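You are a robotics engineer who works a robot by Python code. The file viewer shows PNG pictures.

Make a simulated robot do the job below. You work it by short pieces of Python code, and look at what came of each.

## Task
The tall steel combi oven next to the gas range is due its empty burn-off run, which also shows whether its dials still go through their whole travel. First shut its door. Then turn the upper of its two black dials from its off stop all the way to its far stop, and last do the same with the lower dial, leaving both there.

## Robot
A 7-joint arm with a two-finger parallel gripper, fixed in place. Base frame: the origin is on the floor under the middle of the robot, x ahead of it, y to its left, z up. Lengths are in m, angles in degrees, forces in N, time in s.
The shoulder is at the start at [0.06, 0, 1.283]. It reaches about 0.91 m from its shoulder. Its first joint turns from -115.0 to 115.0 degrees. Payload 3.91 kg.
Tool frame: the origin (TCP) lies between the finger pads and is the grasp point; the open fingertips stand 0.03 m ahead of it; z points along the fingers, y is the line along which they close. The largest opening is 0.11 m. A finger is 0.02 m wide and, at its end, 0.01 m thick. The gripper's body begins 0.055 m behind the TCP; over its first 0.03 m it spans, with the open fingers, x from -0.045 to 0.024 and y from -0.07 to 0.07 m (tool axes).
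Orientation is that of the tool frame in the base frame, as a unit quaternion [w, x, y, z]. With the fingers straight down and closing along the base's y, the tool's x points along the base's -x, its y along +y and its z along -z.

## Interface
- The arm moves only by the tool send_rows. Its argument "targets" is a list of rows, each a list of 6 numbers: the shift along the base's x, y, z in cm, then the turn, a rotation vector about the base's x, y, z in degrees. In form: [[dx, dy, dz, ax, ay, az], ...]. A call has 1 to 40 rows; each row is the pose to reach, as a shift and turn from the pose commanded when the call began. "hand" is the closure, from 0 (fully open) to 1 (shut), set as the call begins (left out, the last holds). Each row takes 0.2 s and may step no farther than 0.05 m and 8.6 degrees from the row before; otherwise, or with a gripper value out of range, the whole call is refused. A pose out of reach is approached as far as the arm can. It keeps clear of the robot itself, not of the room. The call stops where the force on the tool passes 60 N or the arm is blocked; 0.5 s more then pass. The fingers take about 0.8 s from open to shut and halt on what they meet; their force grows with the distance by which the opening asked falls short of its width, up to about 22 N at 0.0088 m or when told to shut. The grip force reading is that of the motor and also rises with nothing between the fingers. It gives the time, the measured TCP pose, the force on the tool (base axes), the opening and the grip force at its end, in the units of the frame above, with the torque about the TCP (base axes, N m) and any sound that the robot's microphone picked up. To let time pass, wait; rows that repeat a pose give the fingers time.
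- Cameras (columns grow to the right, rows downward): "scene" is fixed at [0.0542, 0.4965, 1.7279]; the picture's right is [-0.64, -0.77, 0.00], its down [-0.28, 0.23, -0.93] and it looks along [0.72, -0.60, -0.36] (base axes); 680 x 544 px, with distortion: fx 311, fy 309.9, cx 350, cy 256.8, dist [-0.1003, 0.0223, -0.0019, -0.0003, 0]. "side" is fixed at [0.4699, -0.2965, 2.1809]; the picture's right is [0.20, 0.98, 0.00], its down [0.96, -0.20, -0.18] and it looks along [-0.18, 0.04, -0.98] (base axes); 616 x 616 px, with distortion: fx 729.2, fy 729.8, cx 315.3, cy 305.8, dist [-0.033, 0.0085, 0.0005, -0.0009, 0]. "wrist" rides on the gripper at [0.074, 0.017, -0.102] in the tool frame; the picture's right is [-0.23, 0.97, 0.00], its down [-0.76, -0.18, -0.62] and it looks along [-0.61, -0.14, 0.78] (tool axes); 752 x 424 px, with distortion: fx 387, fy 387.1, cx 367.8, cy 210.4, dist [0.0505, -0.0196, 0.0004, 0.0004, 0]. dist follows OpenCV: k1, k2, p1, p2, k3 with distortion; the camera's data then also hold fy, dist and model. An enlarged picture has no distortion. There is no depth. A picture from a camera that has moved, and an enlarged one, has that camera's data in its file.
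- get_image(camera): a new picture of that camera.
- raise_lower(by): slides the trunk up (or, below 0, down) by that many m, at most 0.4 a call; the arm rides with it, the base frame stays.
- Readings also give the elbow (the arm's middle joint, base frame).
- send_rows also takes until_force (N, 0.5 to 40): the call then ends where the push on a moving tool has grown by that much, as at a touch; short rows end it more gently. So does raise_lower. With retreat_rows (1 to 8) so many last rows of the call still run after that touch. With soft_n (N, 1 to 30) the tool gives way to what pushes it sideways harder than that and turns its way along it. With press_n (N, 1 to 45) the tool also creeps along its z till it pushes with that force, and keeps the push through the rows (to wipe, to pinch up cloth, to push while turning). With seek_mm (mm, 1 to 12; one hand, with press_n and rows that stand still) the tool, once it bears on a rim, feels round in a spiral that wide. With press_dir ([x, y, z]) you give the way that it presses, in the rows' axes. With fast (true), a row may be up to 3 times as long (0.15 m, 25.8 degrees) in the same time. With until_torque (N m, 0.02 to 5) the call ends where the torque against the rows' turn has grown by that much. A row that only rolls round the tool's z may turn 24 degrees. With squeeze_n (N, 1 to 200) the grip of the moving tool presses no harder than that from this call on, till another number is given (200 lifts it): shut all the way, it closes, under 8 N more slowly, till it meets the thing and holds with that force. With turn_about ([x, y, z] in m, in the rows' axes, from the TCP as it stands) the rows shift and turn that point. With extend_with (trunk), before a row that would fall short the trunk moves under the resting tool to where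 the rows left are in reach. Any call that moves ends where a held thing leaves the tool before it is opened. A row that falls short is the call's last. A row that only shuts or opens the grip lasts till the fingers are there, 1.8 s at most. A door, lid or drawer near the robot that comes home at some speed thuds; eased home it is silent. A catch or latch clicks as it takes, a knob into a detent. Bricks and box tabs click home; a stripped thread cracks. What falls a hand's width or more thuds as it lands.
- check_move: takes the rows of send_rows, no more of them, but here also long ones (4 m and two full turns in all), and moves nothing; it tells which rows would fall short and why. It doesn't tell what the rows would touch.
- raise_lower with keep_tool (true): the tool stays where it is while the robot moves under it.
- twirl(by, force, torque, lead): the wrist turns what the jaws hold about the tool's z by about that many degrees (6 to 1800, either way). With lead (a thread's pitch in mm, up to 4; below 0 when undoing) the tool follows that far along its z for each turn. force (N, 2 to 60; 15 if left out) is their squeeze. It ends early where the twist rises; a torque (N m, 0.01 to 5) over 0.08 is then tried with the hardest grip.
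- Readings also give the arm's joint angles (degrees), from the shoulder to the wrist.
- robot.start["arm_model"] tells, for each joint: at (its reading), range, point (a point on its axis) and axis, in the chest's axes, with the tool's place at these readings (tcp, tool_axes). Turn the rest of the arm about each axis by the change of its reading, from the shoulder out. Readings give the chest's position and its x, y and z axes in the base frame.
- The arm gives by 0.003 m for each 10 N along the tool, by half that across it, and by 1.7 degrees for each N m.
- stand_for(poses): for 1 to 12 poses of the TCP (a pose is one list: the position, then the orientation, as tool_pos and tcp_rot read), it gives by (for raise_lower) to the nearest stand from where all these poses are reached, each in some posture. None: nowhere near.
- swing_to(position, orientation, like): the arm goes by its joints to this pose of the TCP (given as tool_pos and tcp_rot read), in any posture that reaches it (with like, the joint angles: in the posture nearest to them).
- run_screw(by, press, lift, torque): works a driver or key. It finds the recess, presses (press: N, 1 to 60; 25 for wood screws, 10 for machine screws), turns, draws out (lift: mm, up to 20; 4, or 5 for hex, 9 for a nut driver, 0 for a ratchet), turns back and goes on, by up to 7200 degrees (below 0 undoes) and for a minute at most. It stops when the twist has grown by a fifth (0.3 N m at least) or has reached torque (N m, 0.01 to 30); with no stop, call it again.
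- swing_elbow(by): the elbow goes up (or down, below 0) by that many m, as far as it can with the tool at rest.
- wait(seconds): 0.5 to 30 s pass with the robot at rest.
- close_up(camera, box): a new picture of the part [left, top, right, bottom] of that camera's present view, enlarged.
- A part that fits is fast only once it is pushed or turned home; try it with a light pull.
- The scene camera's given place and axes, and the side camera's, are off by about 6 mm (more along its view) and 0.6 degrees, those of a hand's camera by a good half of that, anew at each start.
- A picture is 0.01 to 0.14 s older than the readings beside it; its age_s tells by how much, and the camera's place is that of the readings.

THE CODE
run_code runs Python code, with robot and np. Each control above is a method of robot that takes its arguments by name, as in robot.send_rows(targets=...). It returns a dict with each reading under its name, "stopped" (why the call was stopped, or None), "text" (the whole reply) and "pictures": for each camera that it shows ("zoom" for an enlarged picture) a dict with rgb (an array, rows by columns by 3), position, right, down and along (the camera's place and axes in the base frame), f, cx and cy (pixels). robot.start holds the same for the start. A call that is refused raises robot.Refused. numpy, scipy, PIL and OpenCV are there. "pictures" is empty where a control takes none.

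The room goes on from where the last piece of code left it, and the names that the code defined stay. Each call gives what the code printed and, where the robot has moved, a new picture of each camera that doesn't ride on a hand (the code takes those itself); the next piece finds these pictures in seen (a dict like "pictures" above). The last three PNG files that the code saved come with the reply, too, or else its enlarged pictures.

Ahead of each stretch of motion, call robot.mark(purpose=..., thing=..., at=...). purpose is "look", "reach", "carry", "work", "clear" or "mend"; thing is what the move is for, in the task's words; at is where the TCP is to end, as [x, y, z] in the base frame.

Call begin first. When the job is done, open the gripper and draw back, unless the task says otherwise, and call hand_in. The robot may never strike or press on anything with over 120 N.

Request:
begin()

```text
The code runs in /workdir/runs/start0.
time_s: 0.0
tool_pos: [0.4144, -0.225, 1.5368]
tcp_rot: [0.0, -0.001, 1.0, 0.0]
contact_force: [-0.3, 0.3, 0.3]
torque: [0.02, 0.01, 0.04]
width: 0.1102
gripper_force: 0.2
joint angles: [28.9, 12.0, -4.8, 68.9, 1.0, 99.1, -33.4]
elbow: [0.1573, -0.0604, 1.6545]
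trunk travel left (down, up): [-0.868, 0.122]
chest position: [0.0002, -0.0008, 1.2827]
chest axes: [[1.0, -0.0004, -0.0001], [0.0004, 1.0, 0.0], [0.0001, 0.0, 1.0]]
at 0 s; pictures: scene, side
```

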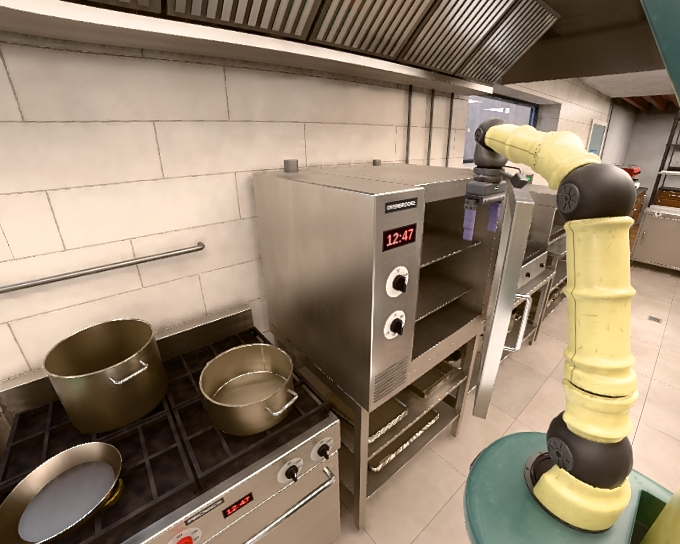

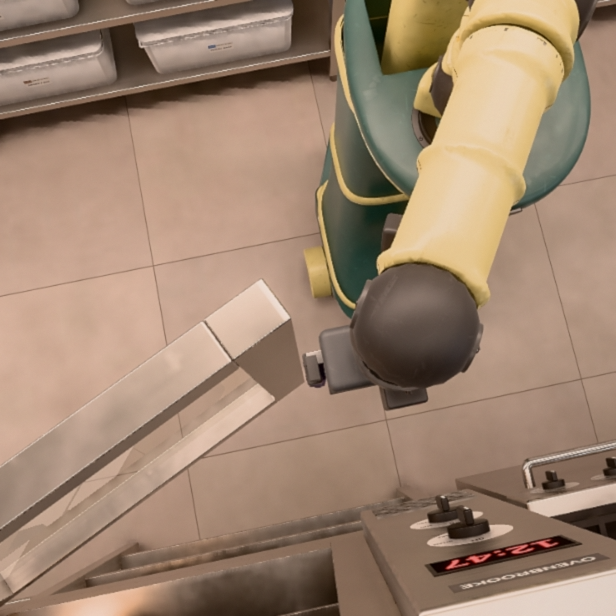

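```python
import numpy as np, cv2
from PIL import Image
s=robot.start
print({k:(v if k not in('pictures',) else list(v)) for k,v in s.items()})
for k,p in s['pictures'].items(): print(k,{a:b for a,b in p.items() if a!='rgb'})
w=robot.get_image(camera='wrist')
p=w['pictures']['wrist'];print({a:b for a,b in p.items() if a!='rgb'})
Image.fromarray(p['rgb']).save('w0.png')
z1=robot.close_up(camera='scene',box=[340,150,580,430])
z2=robot.close_up(camera='scene',box=[365,250,445,350])
Image.fromarray(z1['pictures']['zoom']['rgb']).save('z1.png');Image.fromarray(z2['pictures']['zoom']['rgb']).save('z2.png')
print({a:b for a,b in z1['pictures']['zoom'].items() if a!='rgb'})
```

```text
{'stopped': None, 'text': 'time_s: 0.0\ntool_pos: [0.4144, -0.225, 1.5368]\ntcp_rot: [0.0, -0.001, 1.0, 0.0]\ncontact_force: [-0.3, 0.3, 0.3]\ntorque: [0.02, 0.01, 0.04]\nwidth: 0.1102\ngripper_force: 0.2\njoint angles: [28.9, 12.0, -4.8, 68.9, 1.0, 99.1, -33.4]\nelbow: [0.1573, -0.0604, 1.6545]\ntrunk travel left (down, up): [-0.868, 0.122]\nchest position: [0.0002, -0.0008, 1.2827]\nchest axes: [[1.0, -0.0004, -0.0001], [0.0004, 1.0, 0.0], [0.0001, 0.0, 1.0]]', 'time_s': 0.0, 'tool_pos': [0.4144, -0.225, 1.5368], 'tcp_rot': [0.0, -0.001, 1.0, 0.0], 'contact_force': [-0.3, 0.3, 0.3], 'torque': [0.02, 0.01, 0.04], 'width': 0.1102, 'gripper_force': 0.2, 'joint angles': [28.9, 12.0, -4.8, 68.9, 1.0, 99.1, -33.4], 'elbow': [0.1573, -0.0604, 1.6545], 'trunk travel left (down, up)': [-0.868, 0.122], 'chest position': [0.0002, -0.0008, 1.2827], 'chest axes': [[1.0, -0.0004, -0.0001], [0.0004, 1.0, 0.0], [0.0001, 0.0, 1.0]], 'pictures': ['scene', 'wrist', 'side'], 'arm_model': {'at': [28.91, 12.01, -4.75, 68.94, 1.0, 99.08, -33.38], 'range': [[-112.0, 112.0], [-18.0, 155.0], [-147.0, 147.0], [2.0, 147.0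], [-164.0, 164.0], [-115.0, 115.0], [-172.0, 172.0]], 'point': [[0.0598, 0.0, -0.0998], [0.0598, 0.0, 0.0002], [0.081, -0.0117, 0.1142], [0.161, -0.0595, 0.3725], [0.2386, -0.1099, 0.4252], [0.4132, -0.225, 0.4587], [0.4132, -0.225, 0.3887]], 'axis': [[0.0001, 0.0, -1.0], [0.4835, 0.8753, 0.0001], [0.182, -0.1006, 0.9781], [0.5528, 0.8332, -0.0172], [0.8243, -0.5436, 0.158], [0.5506, 0.8348, 0.0001], [0.0002, 0.0, -1.0]], 'slides': [False, False, False, False, False, False, False], 'tcp': [0.4133, -0.225, 0.2537], 'tool_axes': [[-1.0, 0.0004, -0.0002], [0.0004, 1.0, 0.0], [0.0002, 0.0, -1.0]]}}
scene {'position': array([0.0542, 0.4965, 1.7279]), 'right': array([-0.6407, -0.7678,  0.    ]), 'down': array([-0.2767,  0.2309, -0.9328]), 'along': array([ 0.7162, -0.5977, -0.3603]), 'f': 311.0, 'cx': 350.0, 'cy': 256.8, 'fy': 309.9, 'dist': array([-0.1003,  0.0223, -0.0019, -0.0003,  0.    ]), 'model': 'radial', 'age_s': 0.076}
wrist {'position': array([ 0.3402, -0.2076,  1.6378]), 'right': array([ 2.286e-01,  9.736e-01, -1.000e-04]), 'down': array([ 0.7621, -0.179 ,  0.6222]), 'along': array([ 0.6057, -0.1423, -0.7828]), 'f': 387.0, 'cx': 367.8, 'cy': 210.4, 'fy': 387.1, 'dist': array([ 0.0505, -0.0196,  0.0004,  0.0004,  0.    ]), 'model': 'radial', 'age_s': 0.029}
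side {'position': array([ 0.4699, -0.2965,  2.1809]), 'right': array([0.2027, 0.9793, 0.    ]), 'down': array([ 0.9633, -0.1994, -0.1797]), 'along': array([-0.176 ,  0.0364, -0.9837]), 'f': 729.2, 'cx': 315.3, 'cy': 305.8, 'fy': 729.8, 'dist': array([-0.033 ,  0.0085,  0.0005, -0.0009,  0.    ]), 'model': 'radial', 'age_s': 0.097}
{'position': array([ 0.3402, -0.2076,  1.6378]), 'right': array([ 2.286e-01,  9.736e-01, -1.000e-04]), 'down': array([ 0.7621, -0.179 ,  0.6222]), 'along': array([ 0.6057, -0.1423, -0.7828]), 'f': 387.0, 'cx': 367.8, 'cy': 210.4, 'fy': 387.1, 'dist': array([ 0.0505, -0.0196,  0.0004,  0.0004,  0.    ]), 'model': 'radial', 'age_s': 0.029}
{'position': array([0.0542, 0.4965, 1.7279]), 'right': array([-0.6407, -0.7678,  0.    ]), 'down': array([-0.2767,  0.2309, -0.9328]), 'along': array([ 0.7162, -0.5977, -0.3603]), 'f': 558.2, 'cx': 124.2, 'cy': 204.2, 'age_s': 0.076}
at 0 s; pictures: w0.png, z1.png, z2.png
```

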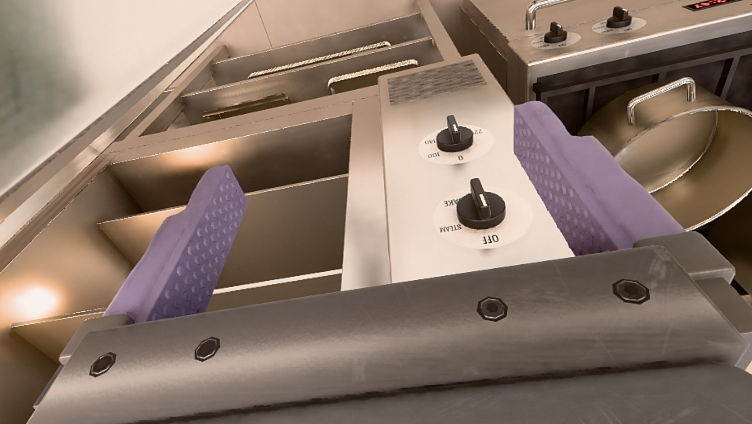

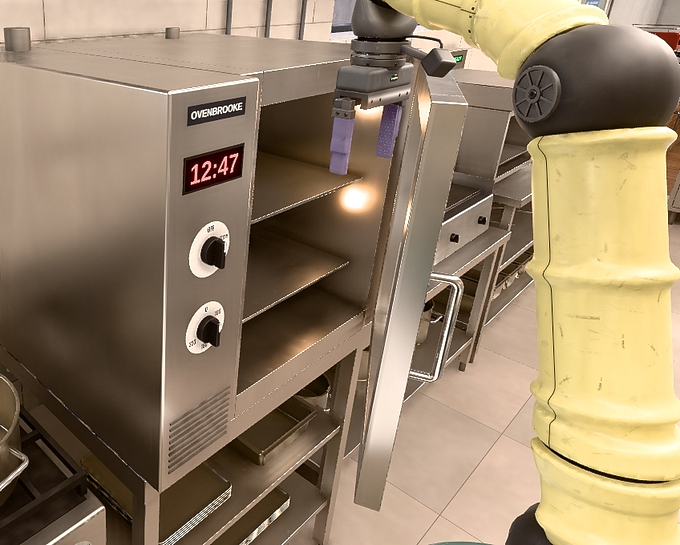

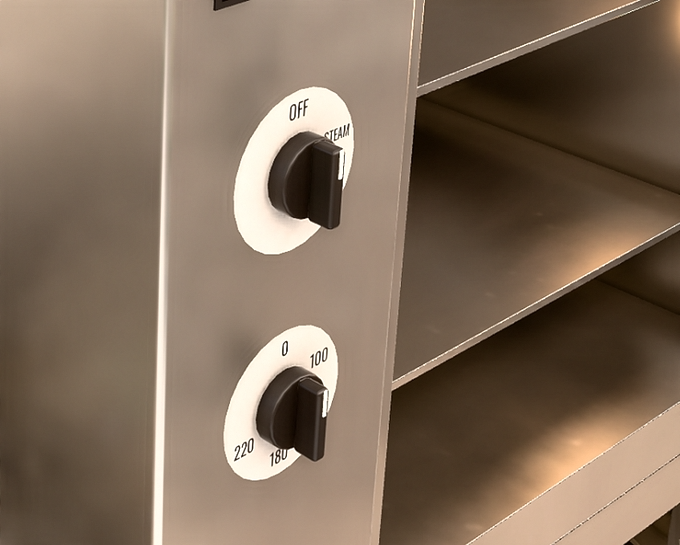

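```python
def ray(p,u,v):
    K=np.array([[p['f'],0,p['cx']],[0,p.get('fy',p['f']),p['cy']],[0,0,1]])
    d=np.array(p.get('dist',np.zeros(5)),float)
    x,y=cv2.undistortPointsIter(np.array([[[u,v]]],float),K,d,None,None,(3,100,1e-10))[0,0]
    r=x*np.array(p['right'])+y*np.array(p['down'])+np.array(p['along'])
    return np.array(p['position']),r/np.linalg.norm(r)
def proj(p,X):
    X=np.atleast_2d(X)-np.array(p['position'])
    c=np.stack([X@p['right'],X@p['down'],X@p['along']],1)
    K=np.array([[p['f'],0,p['cx']],[0,p.get('fy',p['f']),p['cy']],[0,0,1]])
    d=np.array(p.get('dist',np.zeros(5)),float)
    return cv2.projectPoints(c,np.zeros(3),np.zeros(3),K,d)[0][:,0]
def tri(*rs):
    A=np.zeros((3,3));b=np.zeros(3)
    for o,r in rs:
        M=np.eye(3)-np.outer(r,r);A+=M;b+=M@o
    X=np.linalg.solve(A,b)
    return X.round(4),[round(float(np.linalg.norm(np.cross(X-o,r))),4) for o,r in rs]
def onplane(r,ax,val):
    o,d=r; return (o+d*(val-o[ax])/d[ax]).round(4)
def zoom(cam,box,name):
    p=robot.close_up(camera=cam,box=box)['pictures']['zoom'];Image.fromarray(p['rgb']).save(name);return p
P0=s['pictures']; Z1=z1['pictures']['zoom'];Z2=z2['pictures']['zoom']
Z3=zoom('side',[400,470,540,610],'z3.png')
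Z4=zoom('wrist',[360,100,580,260],'z4.png')
Z5=zoom('scene',[460,160,560,260],'z5.png')
```

```text
at 0 s; pictures: z3.png, z4.png, z5.png
```

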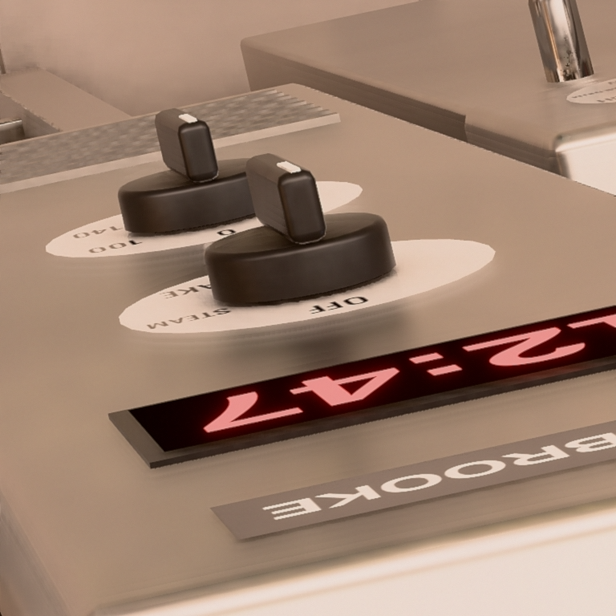

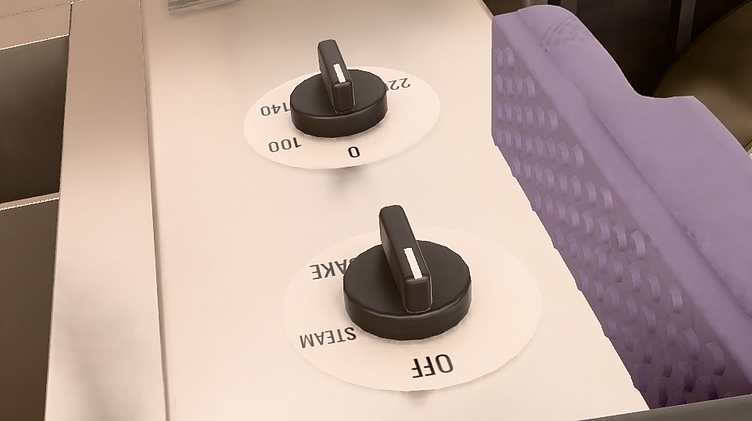

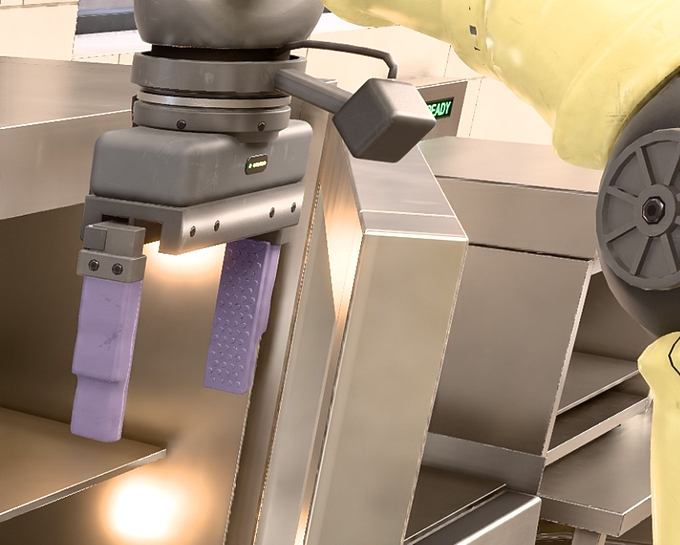

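```python
sc,sd,wr=P0['scene'],P0['side'],P0['wrist']
print('upper mark top',tri(ray(Z2,342,151),ray(Z3,295,170),ray(Z4,418,277)))
print(' scene+side',tri(ray(Z2,342,151),ray(Z3,295,170)),' scene+wrist',tri(ray(Z2,342,151),ray(Z4,418,277)))
print('upper mark bottom',tri(ray(Z2,340,179),ray(Z3,283,163),ray(Z4,408,249)))
print('lower mark top',tri(ray(Z2,326,391),ray(Z3,192,121),ray(Z4,342,81)))
print('lower mark bottom',tri(ray(Z2,324,416),ray(Z3,184,115),ray(Z4,336,64)))
print('door top inner corner',tri(ray(Z5,364,233),ray(sd,290,319)))
print('door top outer corner',tri(ray(Z5,468,239),ray(sd,262,279)))
print('display corners',tri(ray(Z1,183,159),ray(sd,579,543)),tri(ray(Z1,244,144),ray(Z3,151,467)),tri(ray(Z1,242,178),ray(Z3,108,413)))
print('panel bottom', tri(ray(Z1,163,492),ray(wr,477,54),ray(Z3,296,84)))
print('panel bottom r', tri(ray(sd,361,511),ray(wr,378,76)))
Z6=zoom('side',[0,250,340,616],'z6.png')
Z7=zoom('scene',[465,270,565,430],'z7.png')
Z8=zoom('wrist',[0,0,380,230],'z8.png')
```

```text
upper mark top (array([ 0.5787, -0.1498,  1.3489]), [0.004, 0.003, 0.004])
 scene+side (array([ 0.5769, -0.1481,  1.3477]), [0.0026, 0.0026])  scene+wrist (array([ 0.5801, -0.1523,  1.3473]), [0.0035, 0.0035])
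upper mark bottom (array([ 0.5785, -0.1495,  1.3322]), [0.004, 0.0031, 0.0041])
lower mark top (array([ 0.5785, -0.1498,  1.1971]), [0.0044, 0.0033, 0.0045])
lower mark bottom (array([ 0.5782, -0.1494,  1.1803]), [0.0042, 0.0035, 0.0045])
door top inner corner (array([ 0.3671, -0.2984,  1.5854]), [0.003, 0.003])
door top outer corner (array([ 0.3288, -0.3147,  1.5861]), [0.0035, 0.0035])
display corners (array([ 0.6102, -0.0802,  1.4924]), [0.0007, 0.0007]) (array([ 0.6095, -0.2177,  1.4925]), [0.0028, 0.0028]) (array([ 0.6082, -0.2177,  1.4345]), [0.0028, 0.0028])
panel bottom (array([ 0.61  , -0.0539,  0.8565]), [0.0072, 0.0064, 0.0042])
panel bottom r (array([ 0.6046, -0.2466,  0.8839]), [0.0027, 0.0027])
at 0 s; pictures: z6.png, z7.png, z8.png
```

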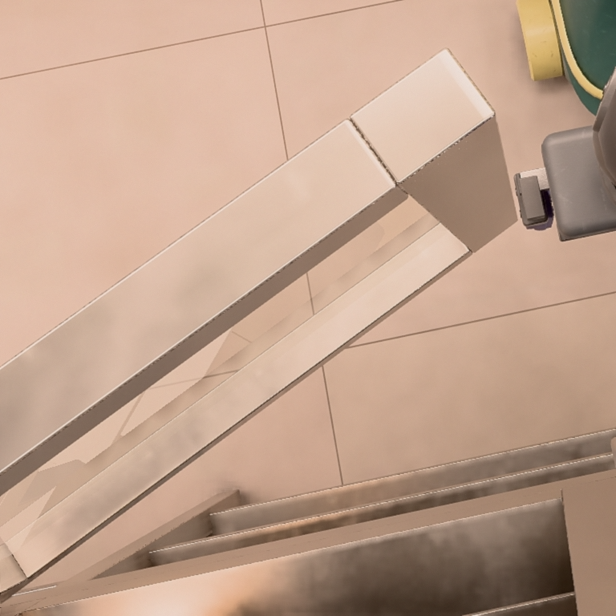

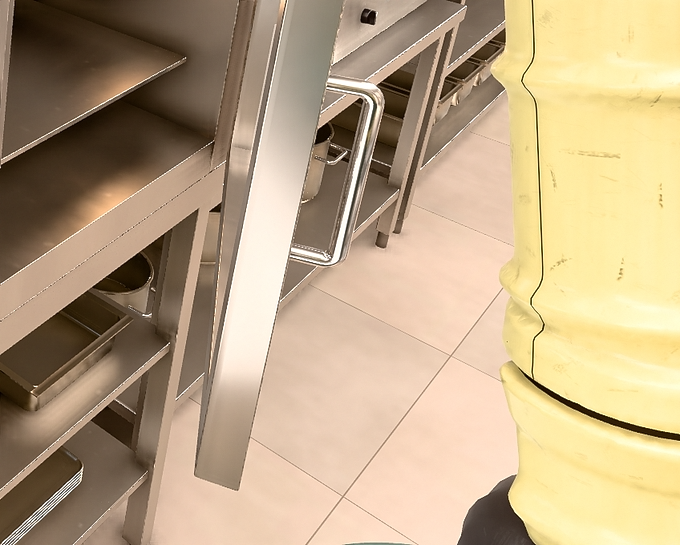

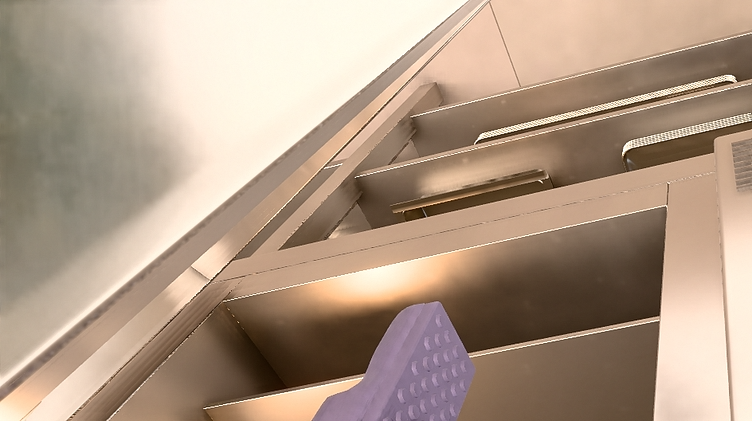

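```python
zt=1.586
pts={'outer corner':(446,47),'inner corner':(495,113),'outer seam':(350,119),'inner seam':(397,184),'outer far':(0,367),'inner far':(0,471)}
for k,v in pts.items(): print(k,onplane(ray(Z6,*v),2,zt))
# door bottom corners in scene
for v in [(194,476),(238,490)]:
    print('bottom',[onplane(ray(Z7,*v),2,z) for z in (0.86,0.88,0.9)])
for z in (0.88,0.92,0.95):
    print(z,[onplane(ray(Z6,*v),2,z) for v in [(471,251),(25,578),(515,220)]])
print('cavity bottom right',tri(ray(Z7,213,143),ray(Z8,224,300)))
print('cavity bottom left',tri(ray(Z1,236,396),ray(Z8,667,206),ray(Z6,562,497)))
print('seam',tri(ray(Z6,25,578),ray(Z8,211,281)))
print('front bottom right', onplane(ray(Z8,232,262),0,0.61), onplane(ray(Z6,155,551),0,0.61))
for v in [(378,92),(338,260),(327,83),(292,252)]:
    print('handle',v,[onplane(ray(Z7,*v),1,y) for y in (-0.34,-0.36,-0.38,-0.40)])
```

```text
outer corner [ 0.3312 -0.3137  1.586 ]
inner corner [ 0.369  -0.2963  1.586 ]
outer seam [ 0.3574 -0.3671  1.586 ]
inner seam [ 0.3938 -0.3503  1.586 ]
outer far [ 0.4416 -0.5518  1.586 ]
inner far [ 0.4891 -0.5578  1.586 ]
bottom [array([ 0.3616, -0.3006,  0.86  ]), array([ 0.3545, -0.2822,  0.88  ]), array([ 0.3474, -0.2639,  0.9   ])]
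bottom [array([ 0.3239, -0.3197,  0.86  ]), array([ 0.3177, -0.3009,  0.88  ]), array([ 0.3115, -0.2821,  0.9   ])]
0.88 [array([ 0.3896, -0.3502,  0.88  ]), array([ 0.6207, -0.8561,  0.88  ]), array([ 0.3669, -0.2979,  0.88  ])]
0.92 [array([ 0.3921, -0.3485,  0.92  ]), array([ 0.6161, -0.8389,  0.92  ]), array([ 0.3701, -0.2978,  0.92  ])]
0.95 [array([ 0.3939, -0.3473,  0.95  ]), array([ 0.6126, -0.826 ,  0.95  ]), array([ 0.3724, -0.2978,  0.95  ])]
cavity bottom right (array([ 0.655 , -0.8699,  0.8952]), [0.0022, 0.0022])
cavity bottom left (array([ 0.6499, -0.3103,  0.9122]), [0.0043, 0.0054, 0.0033])
seam (array([ 0.6145, -0.8321,  0.9354]), [0.0002, 0.0002])
front bottom right [ 0.61   -0.8192  0.9052] [ 0.61   -0.6905  0.9799]
handle (378, 92) [array([ 0.2924, -0.34  ,  1.3294]), array([ 0.2981, -0.36  ,  1.3198]), array([ 0.3037, -0.38  ,  1.3103]), array([ 0.3094, -0.4   ,  1.3008])]
handle (338, 260) [array([ 0.2914, -0.34  ,  1.1576]), array([ 0.2971, -0.36  ,  1.1439]), array([ 0.3027, -0.38  ,  1.1303]), array([ 0.3084, -0.4   ,  1.1167])]
handle (327, 83) [array([ 0.3323, -0.34  ,  1.3213]), array([ 0.339 , -0.36  ,  1.3115]), array([ 0.3456, -0.38  ,  1.3018]), array([ 0.3523, -0.4   ,  1.2921])]
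handle (292, 252) [array([ 0.3301, -0.34  ,  1.1431]), array([ 0.3366, -0.36  ,  1.1292]), array([ 0.3432, -0.38  ,  1.1152]), array([ 0.3498, -0.4   ,  1.1012])]
at 0 s; pictures: none, as the robot has not moved
```

```python
from scipy.spatial.transform import Rotation as R, Slerp
from scipy.optimize import least_squares
am=s['arm_model']; q0=np.array(am['at']); lim=np.array(am['range'])
def fk(q,chest=np.array(s['chest position']),allp=False):
    Rm=np.eye(3);t=np.zeros(3);pts=[]
    for i in range(7):
        a=np.array(am['axis'][i]);a=a/np.linalg.norm(a);p=np.array(am['point'][i])
        pts.append(Rm@p+t+chest)
        Ri=R.from_rotvec(a*np.radians(q[i]-q0[i])).as_matrix()
        t=t+Rm@(p-Ri@p);Rm=Rm@Ri
    P=Rm@np.array(am['tcp'])+t+chest;O=Rm@np.array(am['tool_axes']).T
    return (P,O,np.array(pts)) if allp else (P,O)
def ik(P,O,qs,w=1e-4,chest=np.array(s['chest position'])):
    def f(q):
        p,o=fk(q,chest);return np.r_[(p-P),0.3*R.from_matrix(O@o.T).as_rotvec(),w*np.radians(q-qs)*10]
    r=least_squares(f,np.clip(qs,lim[:,0]+.1,lim[:,1]-.1),bounds=(lim[:,0],lim[:,1]));return r.x,np.linalg.norm(r.fun[:6])
def Q2R(q): return R.from_quat([q[1],q[2],q[3],q[0]])
def R2Q(r): x=r.as_quat();return [float(x[3]),float(x[0]),float(x[1]),float(x[2])]
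R0=Q2R(s['tcp_rot']);p0=np.array(s['tool_pos'])
Rdown=R.from_matrix(np.diag([-1,1,-1.]))
def ori(pitch,yaw=0,roll=0): # pitch: 0 down, 90 level
    return R.from_euler('z',yaw,degrees=True)*R.from_euler('y',-pitch,degrees=True)*Rdown*R.from_euler('z',roll,degrees=True)
def track(way,q,n=8):
    for (a,ea),(b,eb) in zip(way[:-1],way[1:]):
        for t in np.linspace(0,1,n+1)[1:]:
            q,e=ik(np.array(a)*(1-t)+np.array(b)*t,ori(*(np.array(ea)*(1-t)+np.array(eb)*t)).as_matrix(),q)
        print(b,eb,q.round(0),round(e,4),'elbow',fk(q,allp=True)[2][3].round(2),'wrist',fk(q,allp=True)[2][5].round(2))
    return q
for roll in (0,-180):
    way=[(p0,(0,0,0)),((0.29,-0.2,1.52),(20,0,roll/3)),((0.27,-0.34,1.47),(50,0,roll*.6)),((0.585,-0.28,1.45),(70,0,roll*.6)),((0.50,-0.15,1.33),(90,0,roll)),((0.563,-0.15,1.33),(90,0,roll)),((0.563,-0.15,1.177),(90,0,roll))]
    track(way,q0);print()
```

```text
(0.29, -0.2, 1.52) (20, 0, 0.0) [ 34. -14. -12. 103.  12.  77. -48.] 0.0 elbow [0.01 0.03 1.67] wrist [ 0.22 -0.2   1.71]
(0.27, -0.34, 1.47) (50, 0, 0.0) [  41.   -0.  -40.  110.   53.   71. -100.] 0.0 elbow [ 0.07 -0.04  1.67] wrist [ 0.11 -0.34  1.6 ]
(0.585, -0.28, 1.45) (70, 0, 0.0) [  23.   17.  -22.  104.   99.   44. -113.] 0.0 elbow [ 0.19 -0.07  1.64] wrist [ 0.39 -0.28  1.52]
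(0.5, -0.15, 1.33) (90, 0, 0) [  16.   23.  -19.  147.  147.   85. -168.] 0.0 elbow [ 0.24 -0.06  1.63] wrist [ 0.3  -0.15  1.33]
(0.563, -0.15, 1.33) (90, 0, 0) [  13.   27.  -16.  137.  152.   78. -165.] 0.0 elbow [ 0.26 -0.06  1.61] wrist [ 0.36 -0.15  1.33]
(0.563, -0.15, 1.177) (90, 0, 0) [  14.   54.  -14.  134.  157.  101. -172.] 0.0 elbow [ 0.38 -0.09  1.48] wrist [ 0.36 -0.15  1.18]

(0.29, -0.2, 1.52) (20, 0, -60.0) [  31.  -14.  -14.  103.   11.   77. -107.] 0.0 elbow [0.   0.02 1.67] wrist [ 0.22 -0.2   1.71]
(0.27, -0.34, 1.47) (50, 0, -108.0) [ -19.  -18.  -76.  105.   23.   55. -172.] 0.0476 elbow [-0.03 -0.07  1.66] wrist [ 0.15 -0.33  1.63]
(0.585, -0.28, 1.45) (70, 0, -108.0) [-102.  -18. -126.  100.   42.   16. -172.] 0.0582 elbow [ 0.12 -0.13  1.65] wrist [ 0.4  -0.25  1.57]
(0.5, -0.15, 1.33) (90, 0, -180) [-112.  -18. -144.  144.  -40.  -64. -172.] 0.0419 elbow [ 0.14 -0.13  1.64] wrist [ 0.29 -0.17  1.37]
(0.563, -0.15, 1.33) (90, 0, -180) [-112.  -18. -137.  137.  -34.  -53. -172.] 0.0656 elbow [ 0.14 -0.13  1.64] wrist [ 0.33 -0.16  1.4 ]
(0.563, -0.15, 1.177) (90, 0, -180) [-112.  -18. -142.  144.  -38.  -51. -172.] 0.1797 elbow [ 0.14 -0.13  1.64] wrist [ 0.29 -0.16  1.37]
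at 0 s; pictures: none, as the robot has not moved
```

```python
from scipy.interpolate import CubicSpline, PchipInterpolator
cmdP=p0.copy();cmdR=R0
def mkrows(poses,P=None,Rr=None):
    P=cmdP if P is None else P;Rr=cmdR if Rr is None else Rr
    return [list(map(float,np.r_[(p-P)*100,(r*Rr.inv()).as_rotvec(degrees=True)])) for p,r in poses]
def path(way,n,ease=True):
    W=np.array([np.r_[a,b] for a,b in way],float)
    d=np.r_[0,np.cumsum(np.linalg.norm(np.diff(W*np.r_[1,1,1,.003,.003,.003],axis=0),axis=1))];d/=d[-1]
    cs=CubicSpline(d,W,bc_type='natural');t=np.linspace(0,1,n+1)[1:]
    if ease:t=0.4*t+0.6*(0.5-0.5*np.cos(np.pi*t))
    return [(w[:3],ori(*w[3:])) for w in cs(t)]
def box(x,y,z,n=6): return np.array(np.meshgrid(np.linspace(*x,n),np.linspace(*y,n),np.linspace(*z,n))).reshape(3,-1).T
def handpts(wd): return np.r_[box((-.01,.01),(-wd/2-.012,wd/2+.012),(-.055,.03)),box((-.045,.03),(-.07,.07),(-.085,-.055),10),box((-.05,.05),(-.07,.07),(-.26,-.085),10),box((.05,.1),(-.01,.045),(-.14,-.085))]
H=np.array([0.618,-0.912]);C=np.array([0.330,-0.314]);ud=np.array([0.42,-0.9075]);nd=np.array([0.9075,0.42])
def doordist(X):
    a=(X[:,:2]-C)@ud;b=(X[:,:2]-C)@nd
    def bd(lo,hi):
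        Y=np.c_[a,b,X[:,2]];return np.linalg.norm(np.maximum(0,np.maximum(np.array(lo)-Y,Y-np.array(hi))),axis=1).min()
    return min(bd((0,0,.86),(.65,.042,1.587)),bd((.02,-.07,1.1),(.08,0,1.34)))
Rp=ori(70,10,0)
cp=C+0.035*ud
tipoff=Rp.apply([-0.006,-0.004,0.032])
Pc=np.r_[cp,1.44]-tipoff
Ppre=Pc-0.022*np.r_[nd,0]
print(Pc,Ppre)
way=[(p0,(0,0,0)),((0.335,-0.21,1.525),(18,0,0)),((0.272,-0.262,1.49),(44,3,0)),((0.265,-0.335,1.46),(63,8,0)),(Ppre,(70,10,0))]
ps=path(way,18);q=q0.copy()
for i,(p,r) in enumerate(ps):
    q,e=ik(p,r.as_matrix(),q)
    print(p.round(3),round(doordist(r.apply(handpts(0.11 if i<6 else 0))+p),3),q.round(0),round(e,4))
print(robot.check_move(targets=mkrows(ps))['text'])
more=[(np.array([0.58,-0.29,1.45]),ori(70,0,0)),(np.array([0.51,-0.22,1.39]),ori(80,0,0)),(np.array([0.52,-0.15,1.33]),ori(90,0,0)),(np.array([0.563,-0.15,1.33]),ori(90,0,0))]
print(robot.check_move(targets=mkrows(ps+more)))
```

```text
[ 0.31237113 -0.34740125  1.44530649] [ 0.29240613 -0.35664125  1.44530649]
[ 0.406 -0.222  1.536] 0.008 [ 29.  10.  -5.  72.   2.  97. -34.] 0.0
[ 0.395 -0.219  1.535] 0.008 [ 30.   7.  -5.  76.   3.  94. -35.] 0.0
[ 0.382 -0.215  1.534] 0.011 [ 31.   3.  -6.  81.   4.  90. -36.] 0.0
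[ 0.366 -0.212  1.532] 0.015 [ 31.  -0.  -7.  86.   6.  86. -38.] 0.0
[ 0.349 -0.21   1.529] 0.017 [ 32.  -4.  -8.  91.   9.  82. -41.] 0.0
[ 0.332 -0.21   1.524] 0.019 [ 33.  -8. -10.  96.  12.  78. -45.] 0.0
[ 0.316 -0.215  1.518] 0.024 [ 34. -11. -14. 102.  16.  73. -50.] 0.0
[ 0.301 -0.225  1.51 ] 0.026 [ 34. -14. -18. 106.  21.  69. -58.] 0.0
[ 0.288 -0.238  1.502] 0.037 [ 34. -15. -24. 110.  27.  66. -67.] 0.0
[ 0.276 -0.255  1.493] 0.055 [ 34. -14. -31. 113.  34.  65. -78.] 0.0
[ 0.266 -0.274  1.485] 0.045 [ 33. -12. -38. 114.  42.  67. -90.] 0.0
[ 0.26  -0.293  1.478] 0.041 [  34.   -7.  -44.  115.   50.   71. -101.] 0.0
[ 0.258 -0.311  1.471] 0.041 [  37.   -2.  -47.  115.   58.   77. -110.] 0.0
[ 0.261 -0.327  1.464] 0.039 [  40.    4.  -48.  114.   64.   83. -116.] 0.0
[ 0.267 -0.338  1.458] 0.034 [  42.    8.  -48.  114.   68.   87. -121.] 0.0
[ 0.277 -0.346  1.453] 0.028 [  44.   11.  -47.  113.   72.   90. -123.] 0.0
[ 0.285 -0.352  1.449] 0.023 [  45.   13.  -47.  113.   75.   92. -125.] 0.0
[ 0.292 -0.357  1.445] 0.018 [  45.   15.  -46.  113.   77.   93. -126.] 0.0
every row is in reach
{'stopped': None, 'text': 'every row is in reach', 'every row is in reach': '', 'pictures': {}}
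at 0 s; pictures: scene, side
```

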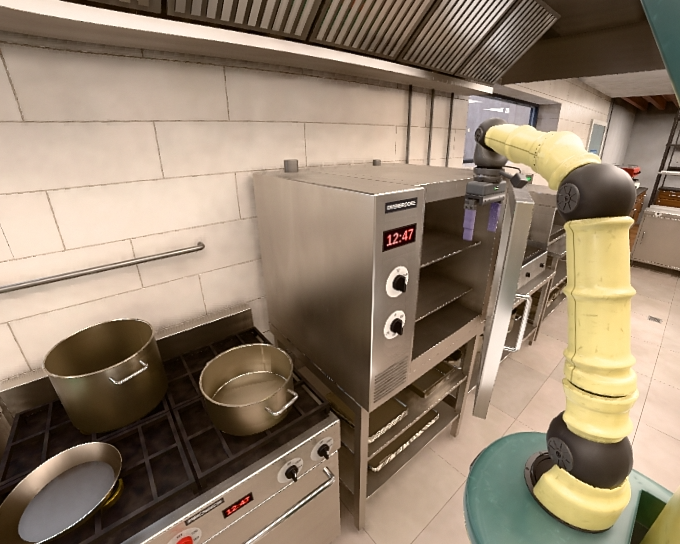

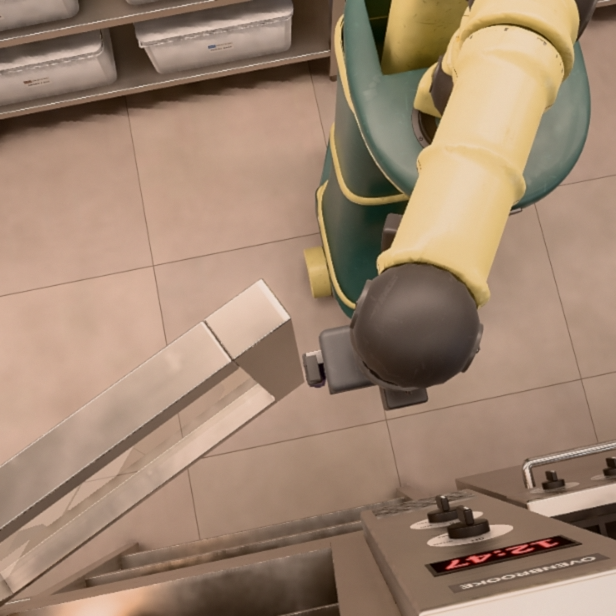

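```python
def go(poses,**k):
    global cmdP,cmdR,last
    last=robot.send_rows(targets=mkrows(poses),**k)
    if last['stopped'] is None: cmdP,cmdR=np.array(poses[-1][0]),poses[-1][1]
    else: cmdP,cmdR=np.array(last['tool_pos']),Q2R(last['tcp_rot'])
    print(last['stopped']);print(last['text']);return last
def wpic(name):
    p=robot.get_image(camera='wrist')['pictures']['wrist'];Image.fromarray(p['rgb']).save(name);return p
way=[(p0,(0,0,0)),((0.338,-0.198,1.527),(18,0,0)),((0.272,-0.258,1.49),(44,3,0)),((0.265,-0.335,1.46),(63,8,0)),(Ppre,(70,10,0))]
ps=path(way,17)
print([round(doordist(r.apply(handpts(0.11 if i<6 else 0))+p),3) for i,(p,r) in enumerate(ps)])
c=robot.check_move(targets=mkrows(ps))['text'];print(c)
assert 'every row' in c
robot.mark(purpose='reach',thing='oven door',at=Ppre.tolist())
go(ps,hand=1)
W1=wpic('w1.png')
```

```text
[np.float64(0.009), np.float64(0.012), np.float64(0.019), np.float64(0.025), np.float64(0.029), np.float64(0.032), np.float64(0.035), np.float64(0.034), np.float64(0.046), np.float64(0.052), np.float64(0.043), np.float64(0.041), np.float64(0.041), np.float64(0.036), np.float64(0.029), np.float64(0.023), np.float64(0.018)]
every row is in reach
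None
time_s: 3.9
tool_pos: [0.2923, -0.3576, 1.4453]
tcp_rot: [0.573, -0.07, 0.815, 0.048]
contact_force: [0.2, 0.0, 0.3]
torque: [0.01, 0.0, -0.04]
width: 0.0
gripper_force: 17.3
joint angles: [40.4, 16.8, -53.0, 112.5, 78.1, 95.5, -126.8]
elbow: [0.1423, -0.1082, 1.6493]
joints allow a turn about the tool's z of: [300.0, -40.0]
trunk travel left (down, up): [-0.868, 0.122]
chest position: [0.0005, -0.0007, 1.2827]
chest axes: [[1.0, 0.0006, -0.0002], [-0.0006, 1.0, -0.0001], [0.0002, 0.0001, 1.0]]
at 4 s; pictures: scene, side, w1.png
```

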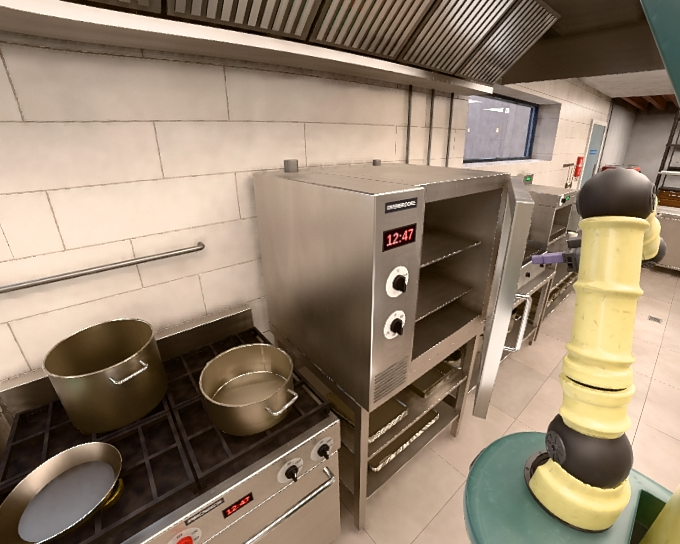

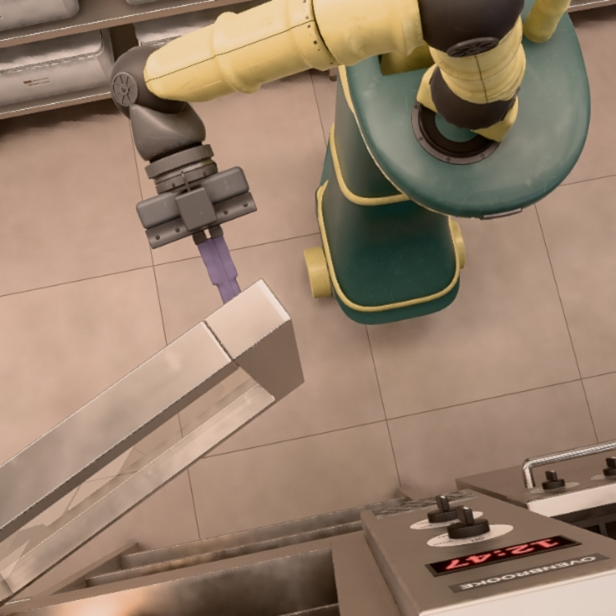

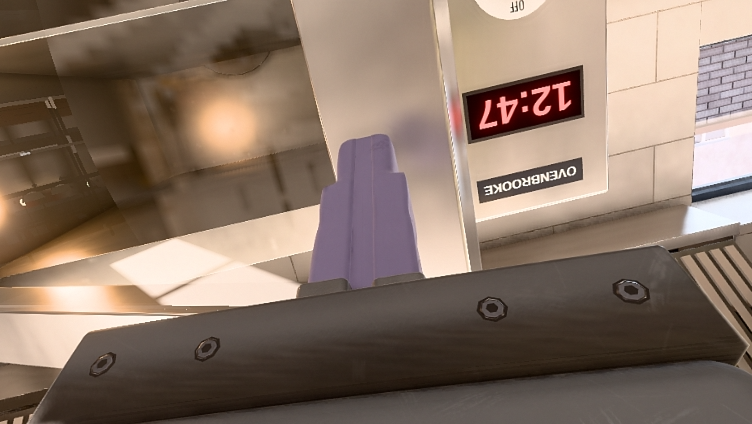

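```python
def doorpose(th):
    c=np.r_[H,1.44]+R.from_euler('z',-th,degrees=True).apply(np.r_[cp-H,0])
    r=ori(70,10*(1-np.clip(th/22,0,1)),0)
    return c-r.apply([-0.006,-0.004,0.032]),r
ths=[-1.4,-0.7,0,0.8,1.8,3,4.4,6,7.7,9.4,11.1,12.7,14.2,15.6,16.9,18.1,19.1,20,20.7,21.3,21.8,22.2]
robot.mark(purpose='work',thing='oven door',at=doorpose(24.8)[0].tolist())
r=go([doorpose(t) for t in ths])
if r['stopped'] is None and np.linalg.norm(r['contact_force'])<15:
    r=go([doorpose(t) for t in np.arange(22.6,26.3,0.35)],until_force=14)
W2=wpic('w2.png')
```

```text
None
time_s: 8.9
tool_pos: [0.5458, -0.2807, 1.4455]
tcp_rot: [0.573, 0.001, 0.82, -0.001]
contact_force: [1.0, 0.6, 0.0]
torque: [0.0, 0.02, -0.01]
width: 0.0
gripper_force: 17.4
joint angles: [12.3, 15.6, -37.9, 110.0, 100.7, 50.4, -115.4]
elbow: [0.1894, -0.0511, 1.6474]
joints allow a turn about the tool's z of: [280.0, -60.0]
trunk travel left (down, up): [-0.868, 0.122]
chest position: [0.0001, -0.0007, 1.2827]
chest axes: [[1.0, -0.0002, 0.0], [0.0002, 1.0, -0.0001], [0.0, 0.0001, 1.0]]
heard: click
stopped in row 11: the force on the tool changed by as much as was asked; the commanded pose now lies on the row's line, as far along as the tool got
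time_s: 11.5
tool_pos: [0.5735, -0.2792, 1.4452]
tcp_rot: [0.573, 0.0, 0.82, 0.0]
contact_force: [-5.2, -0.3, 0.3]
torque: [-0.01, 0.02, -0.04]
width: 0.0
gripper_force: 17.1
joint angles: [11.8, 18.6, -36.7, 106.0, 101.7, 49.0, -113.3]
elbow: [0.2043, -0.0508, 1.641]
joints allow a turn about the tool's z of: [280.0, -60.0]
trunk travel left (down, up): [-0.868, 0.122]
chest position: [-0.0017, 0.0005, 1.2827]
chest axes: [[1.0, 0.0015, 0.0008], [-0.0015, 1.0, 0.0001], [-0.0008, -0.0001, 1.0]]
stopped in row 11: the force on the tool changed by as much as was asked; the commanded pose now lies on the row's line, as far along as the tool got
at 12 s; pictures: scene, side, w2.png
```

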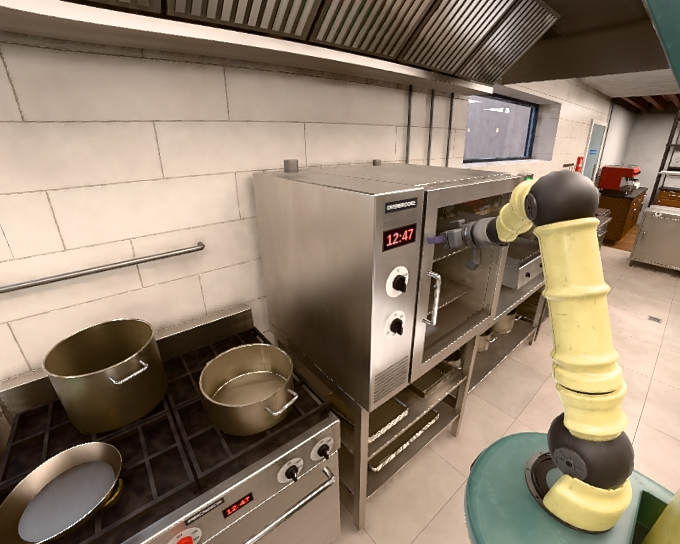

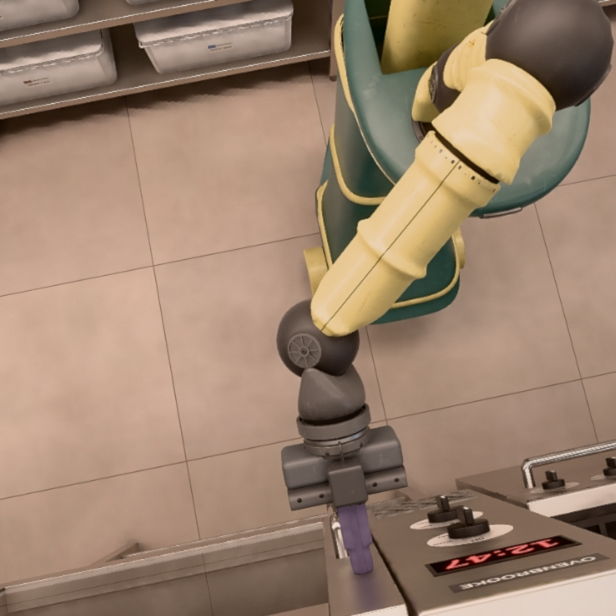

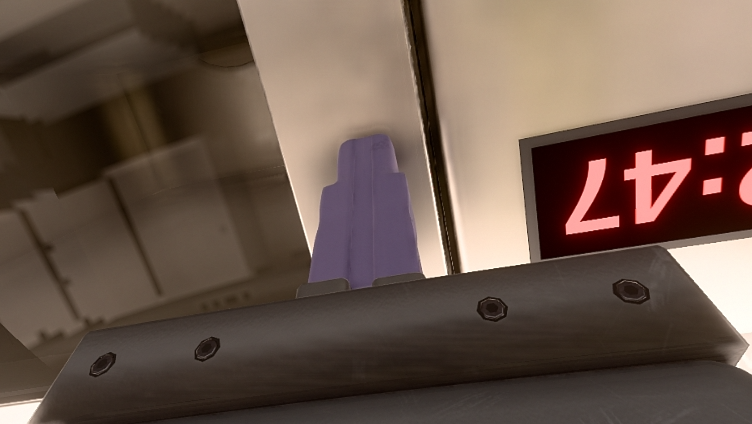

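```python
Za=zoom('scene',[385,165,475,255],'za.png')
Zb=zoom('side',[310,490,436,616],'zb.png')
Zc=zoom('scene',[370,330,470,420],'zc.png')
print(tri(ray(W1,462,93),ray(W2,519,139)), tri(ray(W1,462,93),ray(W2,519,139),ray(Z1,242,178),ray(Z3,108,413)))
q=np.array(last['joint angles'])
way=[(cmdP,(70,0,0)),((0.53,-0.262,1.435),(73,0,0)),((0.505,-0.19,1.37),(84,0,0)),((0.52,-0.15,1.327),(90,0,0)),((0.563,-0.15,1.327),(90,0,0)),((0.52,-0.15,1.175),(90,0,0)),((0.563,-0.15,1.175),(90,0,0))]
track(way,q)
print('bar bottom upper',tri(ray(Z2,335,227),ray(Z3,262,155),ray(Z4,391,207)))
print('bar top upper',tri(ray(Z2,341,149),ray(Z3,297,174),ray(Z4,418,281)))
print('plate centre',tri(ray(Z2,294,171),ray(Z3,308,284),ray(Z4,410,303)))
```

```text
(array([ 0.6061, -0.2213,  1.443 ]), [0.0003, 0.0003]) (array([ 0.6074, -0.2193,  1.4404]), [0.0031, 0.0034, 0.0066, 0.0032])
(0.53, -0.262, 1.435) (73, 0, 0) [  12.   13.  -37.  117.  108.   52. -125.] 0.0 elbow [ 0.17 -0.05  1.65] wrist [ 0.33 -0.26  1.49]
(0.505, -0.19, 1.37) (84, 0, 0) [   8.   17.  -35.  139.  135.   70. -154.] 0.0 elbow [ 0.2  -0.04  1.65] wrist [ 0.3  -0.19  1.39]
(0.52, -0.15, 1.327) (90, 0, 0) [   5.   27.  -30.  144.  149.   86. -162.] 0.0 elbow [ 0.26 -0.04  1.62] wrist [ 0.32 -0.15  1.33]
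(0.563, -0.15, 1.327) (90, 0, 0) [   3.   29.  -28.  137.  152.   81. -160.] 0.0 elbow [ 0.28 -0.03  1.61] wrist [ 0.36 -0.15  1.33]
(0.52, -0.15, 1.175) (90, 0, 0) [  10.   56.  -22.  141.  156.  111. -169.] 0.0 elbow [ 0.39 -0.08  1.47] wrist [ 0.32 -0.15  1.17]
(0.563, -0.15, 1.175) (90, 0, 0) [   9.   55.  -21.  134.  159.  103. -167.] 0.0 elbow [ 0.39 -0.07  1.48] wrist [ 0.36 -0.15  1.17]
bar bottom upper (array([ 0.5795, -0.1494,  1.3026]), [0.0041, 0.0031, 0.0044])
bar top upper (array([ 0.5796, -0.1499,  1.3498]), [0.0041, 0.0032, 0.0042])
plate centre (array([ 0.6105, -0.149 ,  1.3255]), [0.0039, 0.0028, 0.0042])
at 12 s; pictures: za.png, zb.png, zc.png
```

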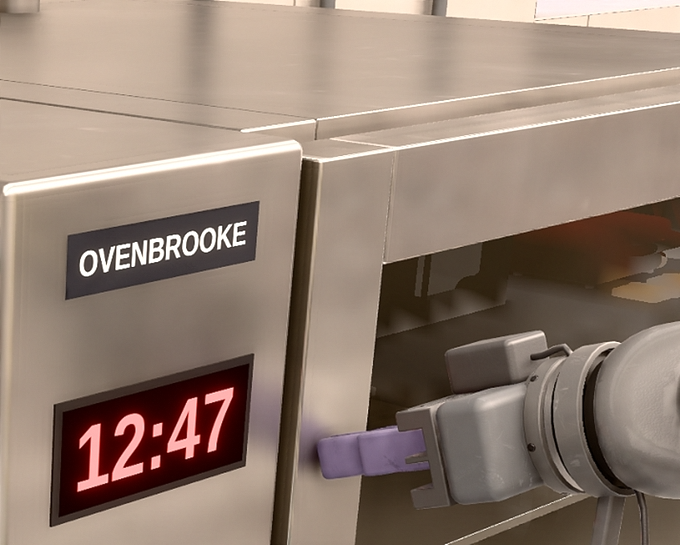

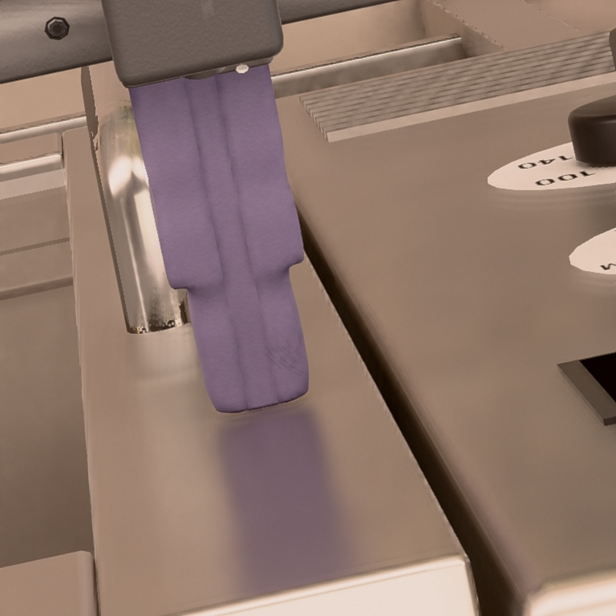

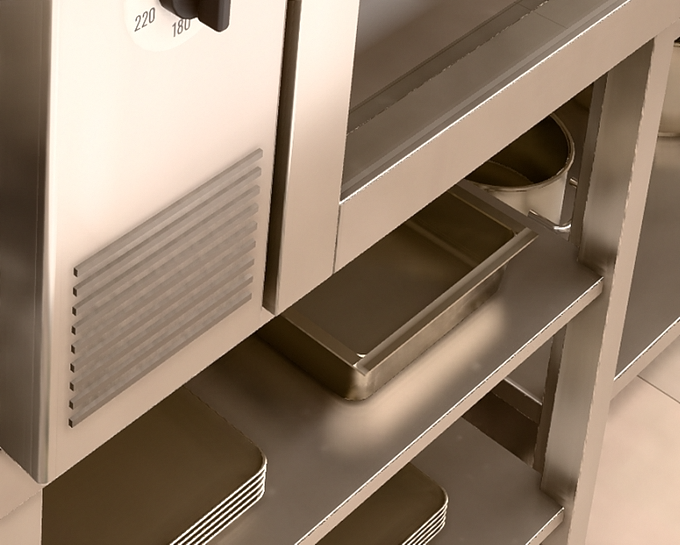

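```python
way=[(cmdP,(70,0,0)),((0.54,-0.262,1.435),(73,0,0)),((0.518,-0.195,1.372),(84,0,0)),((0.527,-0.151,1.330),(90,0,0))]
ps=path(way,11)
c=robot.check_move(targets=mkrows(ps))['text'];print(c)
assert 'every row' in c
robot.mark(purpose='reach',thing='upper black dial',at=[0.56,-0.151,1.33])
go(ps,hand=0.64)
W3=wpic('w3.png')
Zw=zoom('wrist',[270,50,470,190],'zw.png')
Zs=zoom('scene',[375,255,455,319],'zs.png')
```

```text
every row is in reach
None
time_s: 14.2
tool_pos: [0.5298, -0.1508, 1.3306]
tcp_rot: [0.707, 0.001, 0.707, 0.0]
contact_force: [0.7, -0.1, -0.4]
torque: [-0.02, 0.01, 0.0]
width: 0.0403
gripper_force: 0.0
joint angles: [5.3, 26.6, -29.2, 141.8, 148.7, 84.1, -161.6]
elbow: [0.261, -0.0355, 1.6166]
joints allow a turn about the tool's z of: [360.0, -60.0]
trunk travel left (down, up): [-0.868, 0.122]
chest position: [-0.0003, -0.001, 1.2841]
chest axes: [[1.0, 0.0, -0.0002], [0.0, 1.0, 0.0], [0.0002, 0.0, 1.0]]
at 14 s; pictures: scene, side, w3.png, zw.png, zs.png
```

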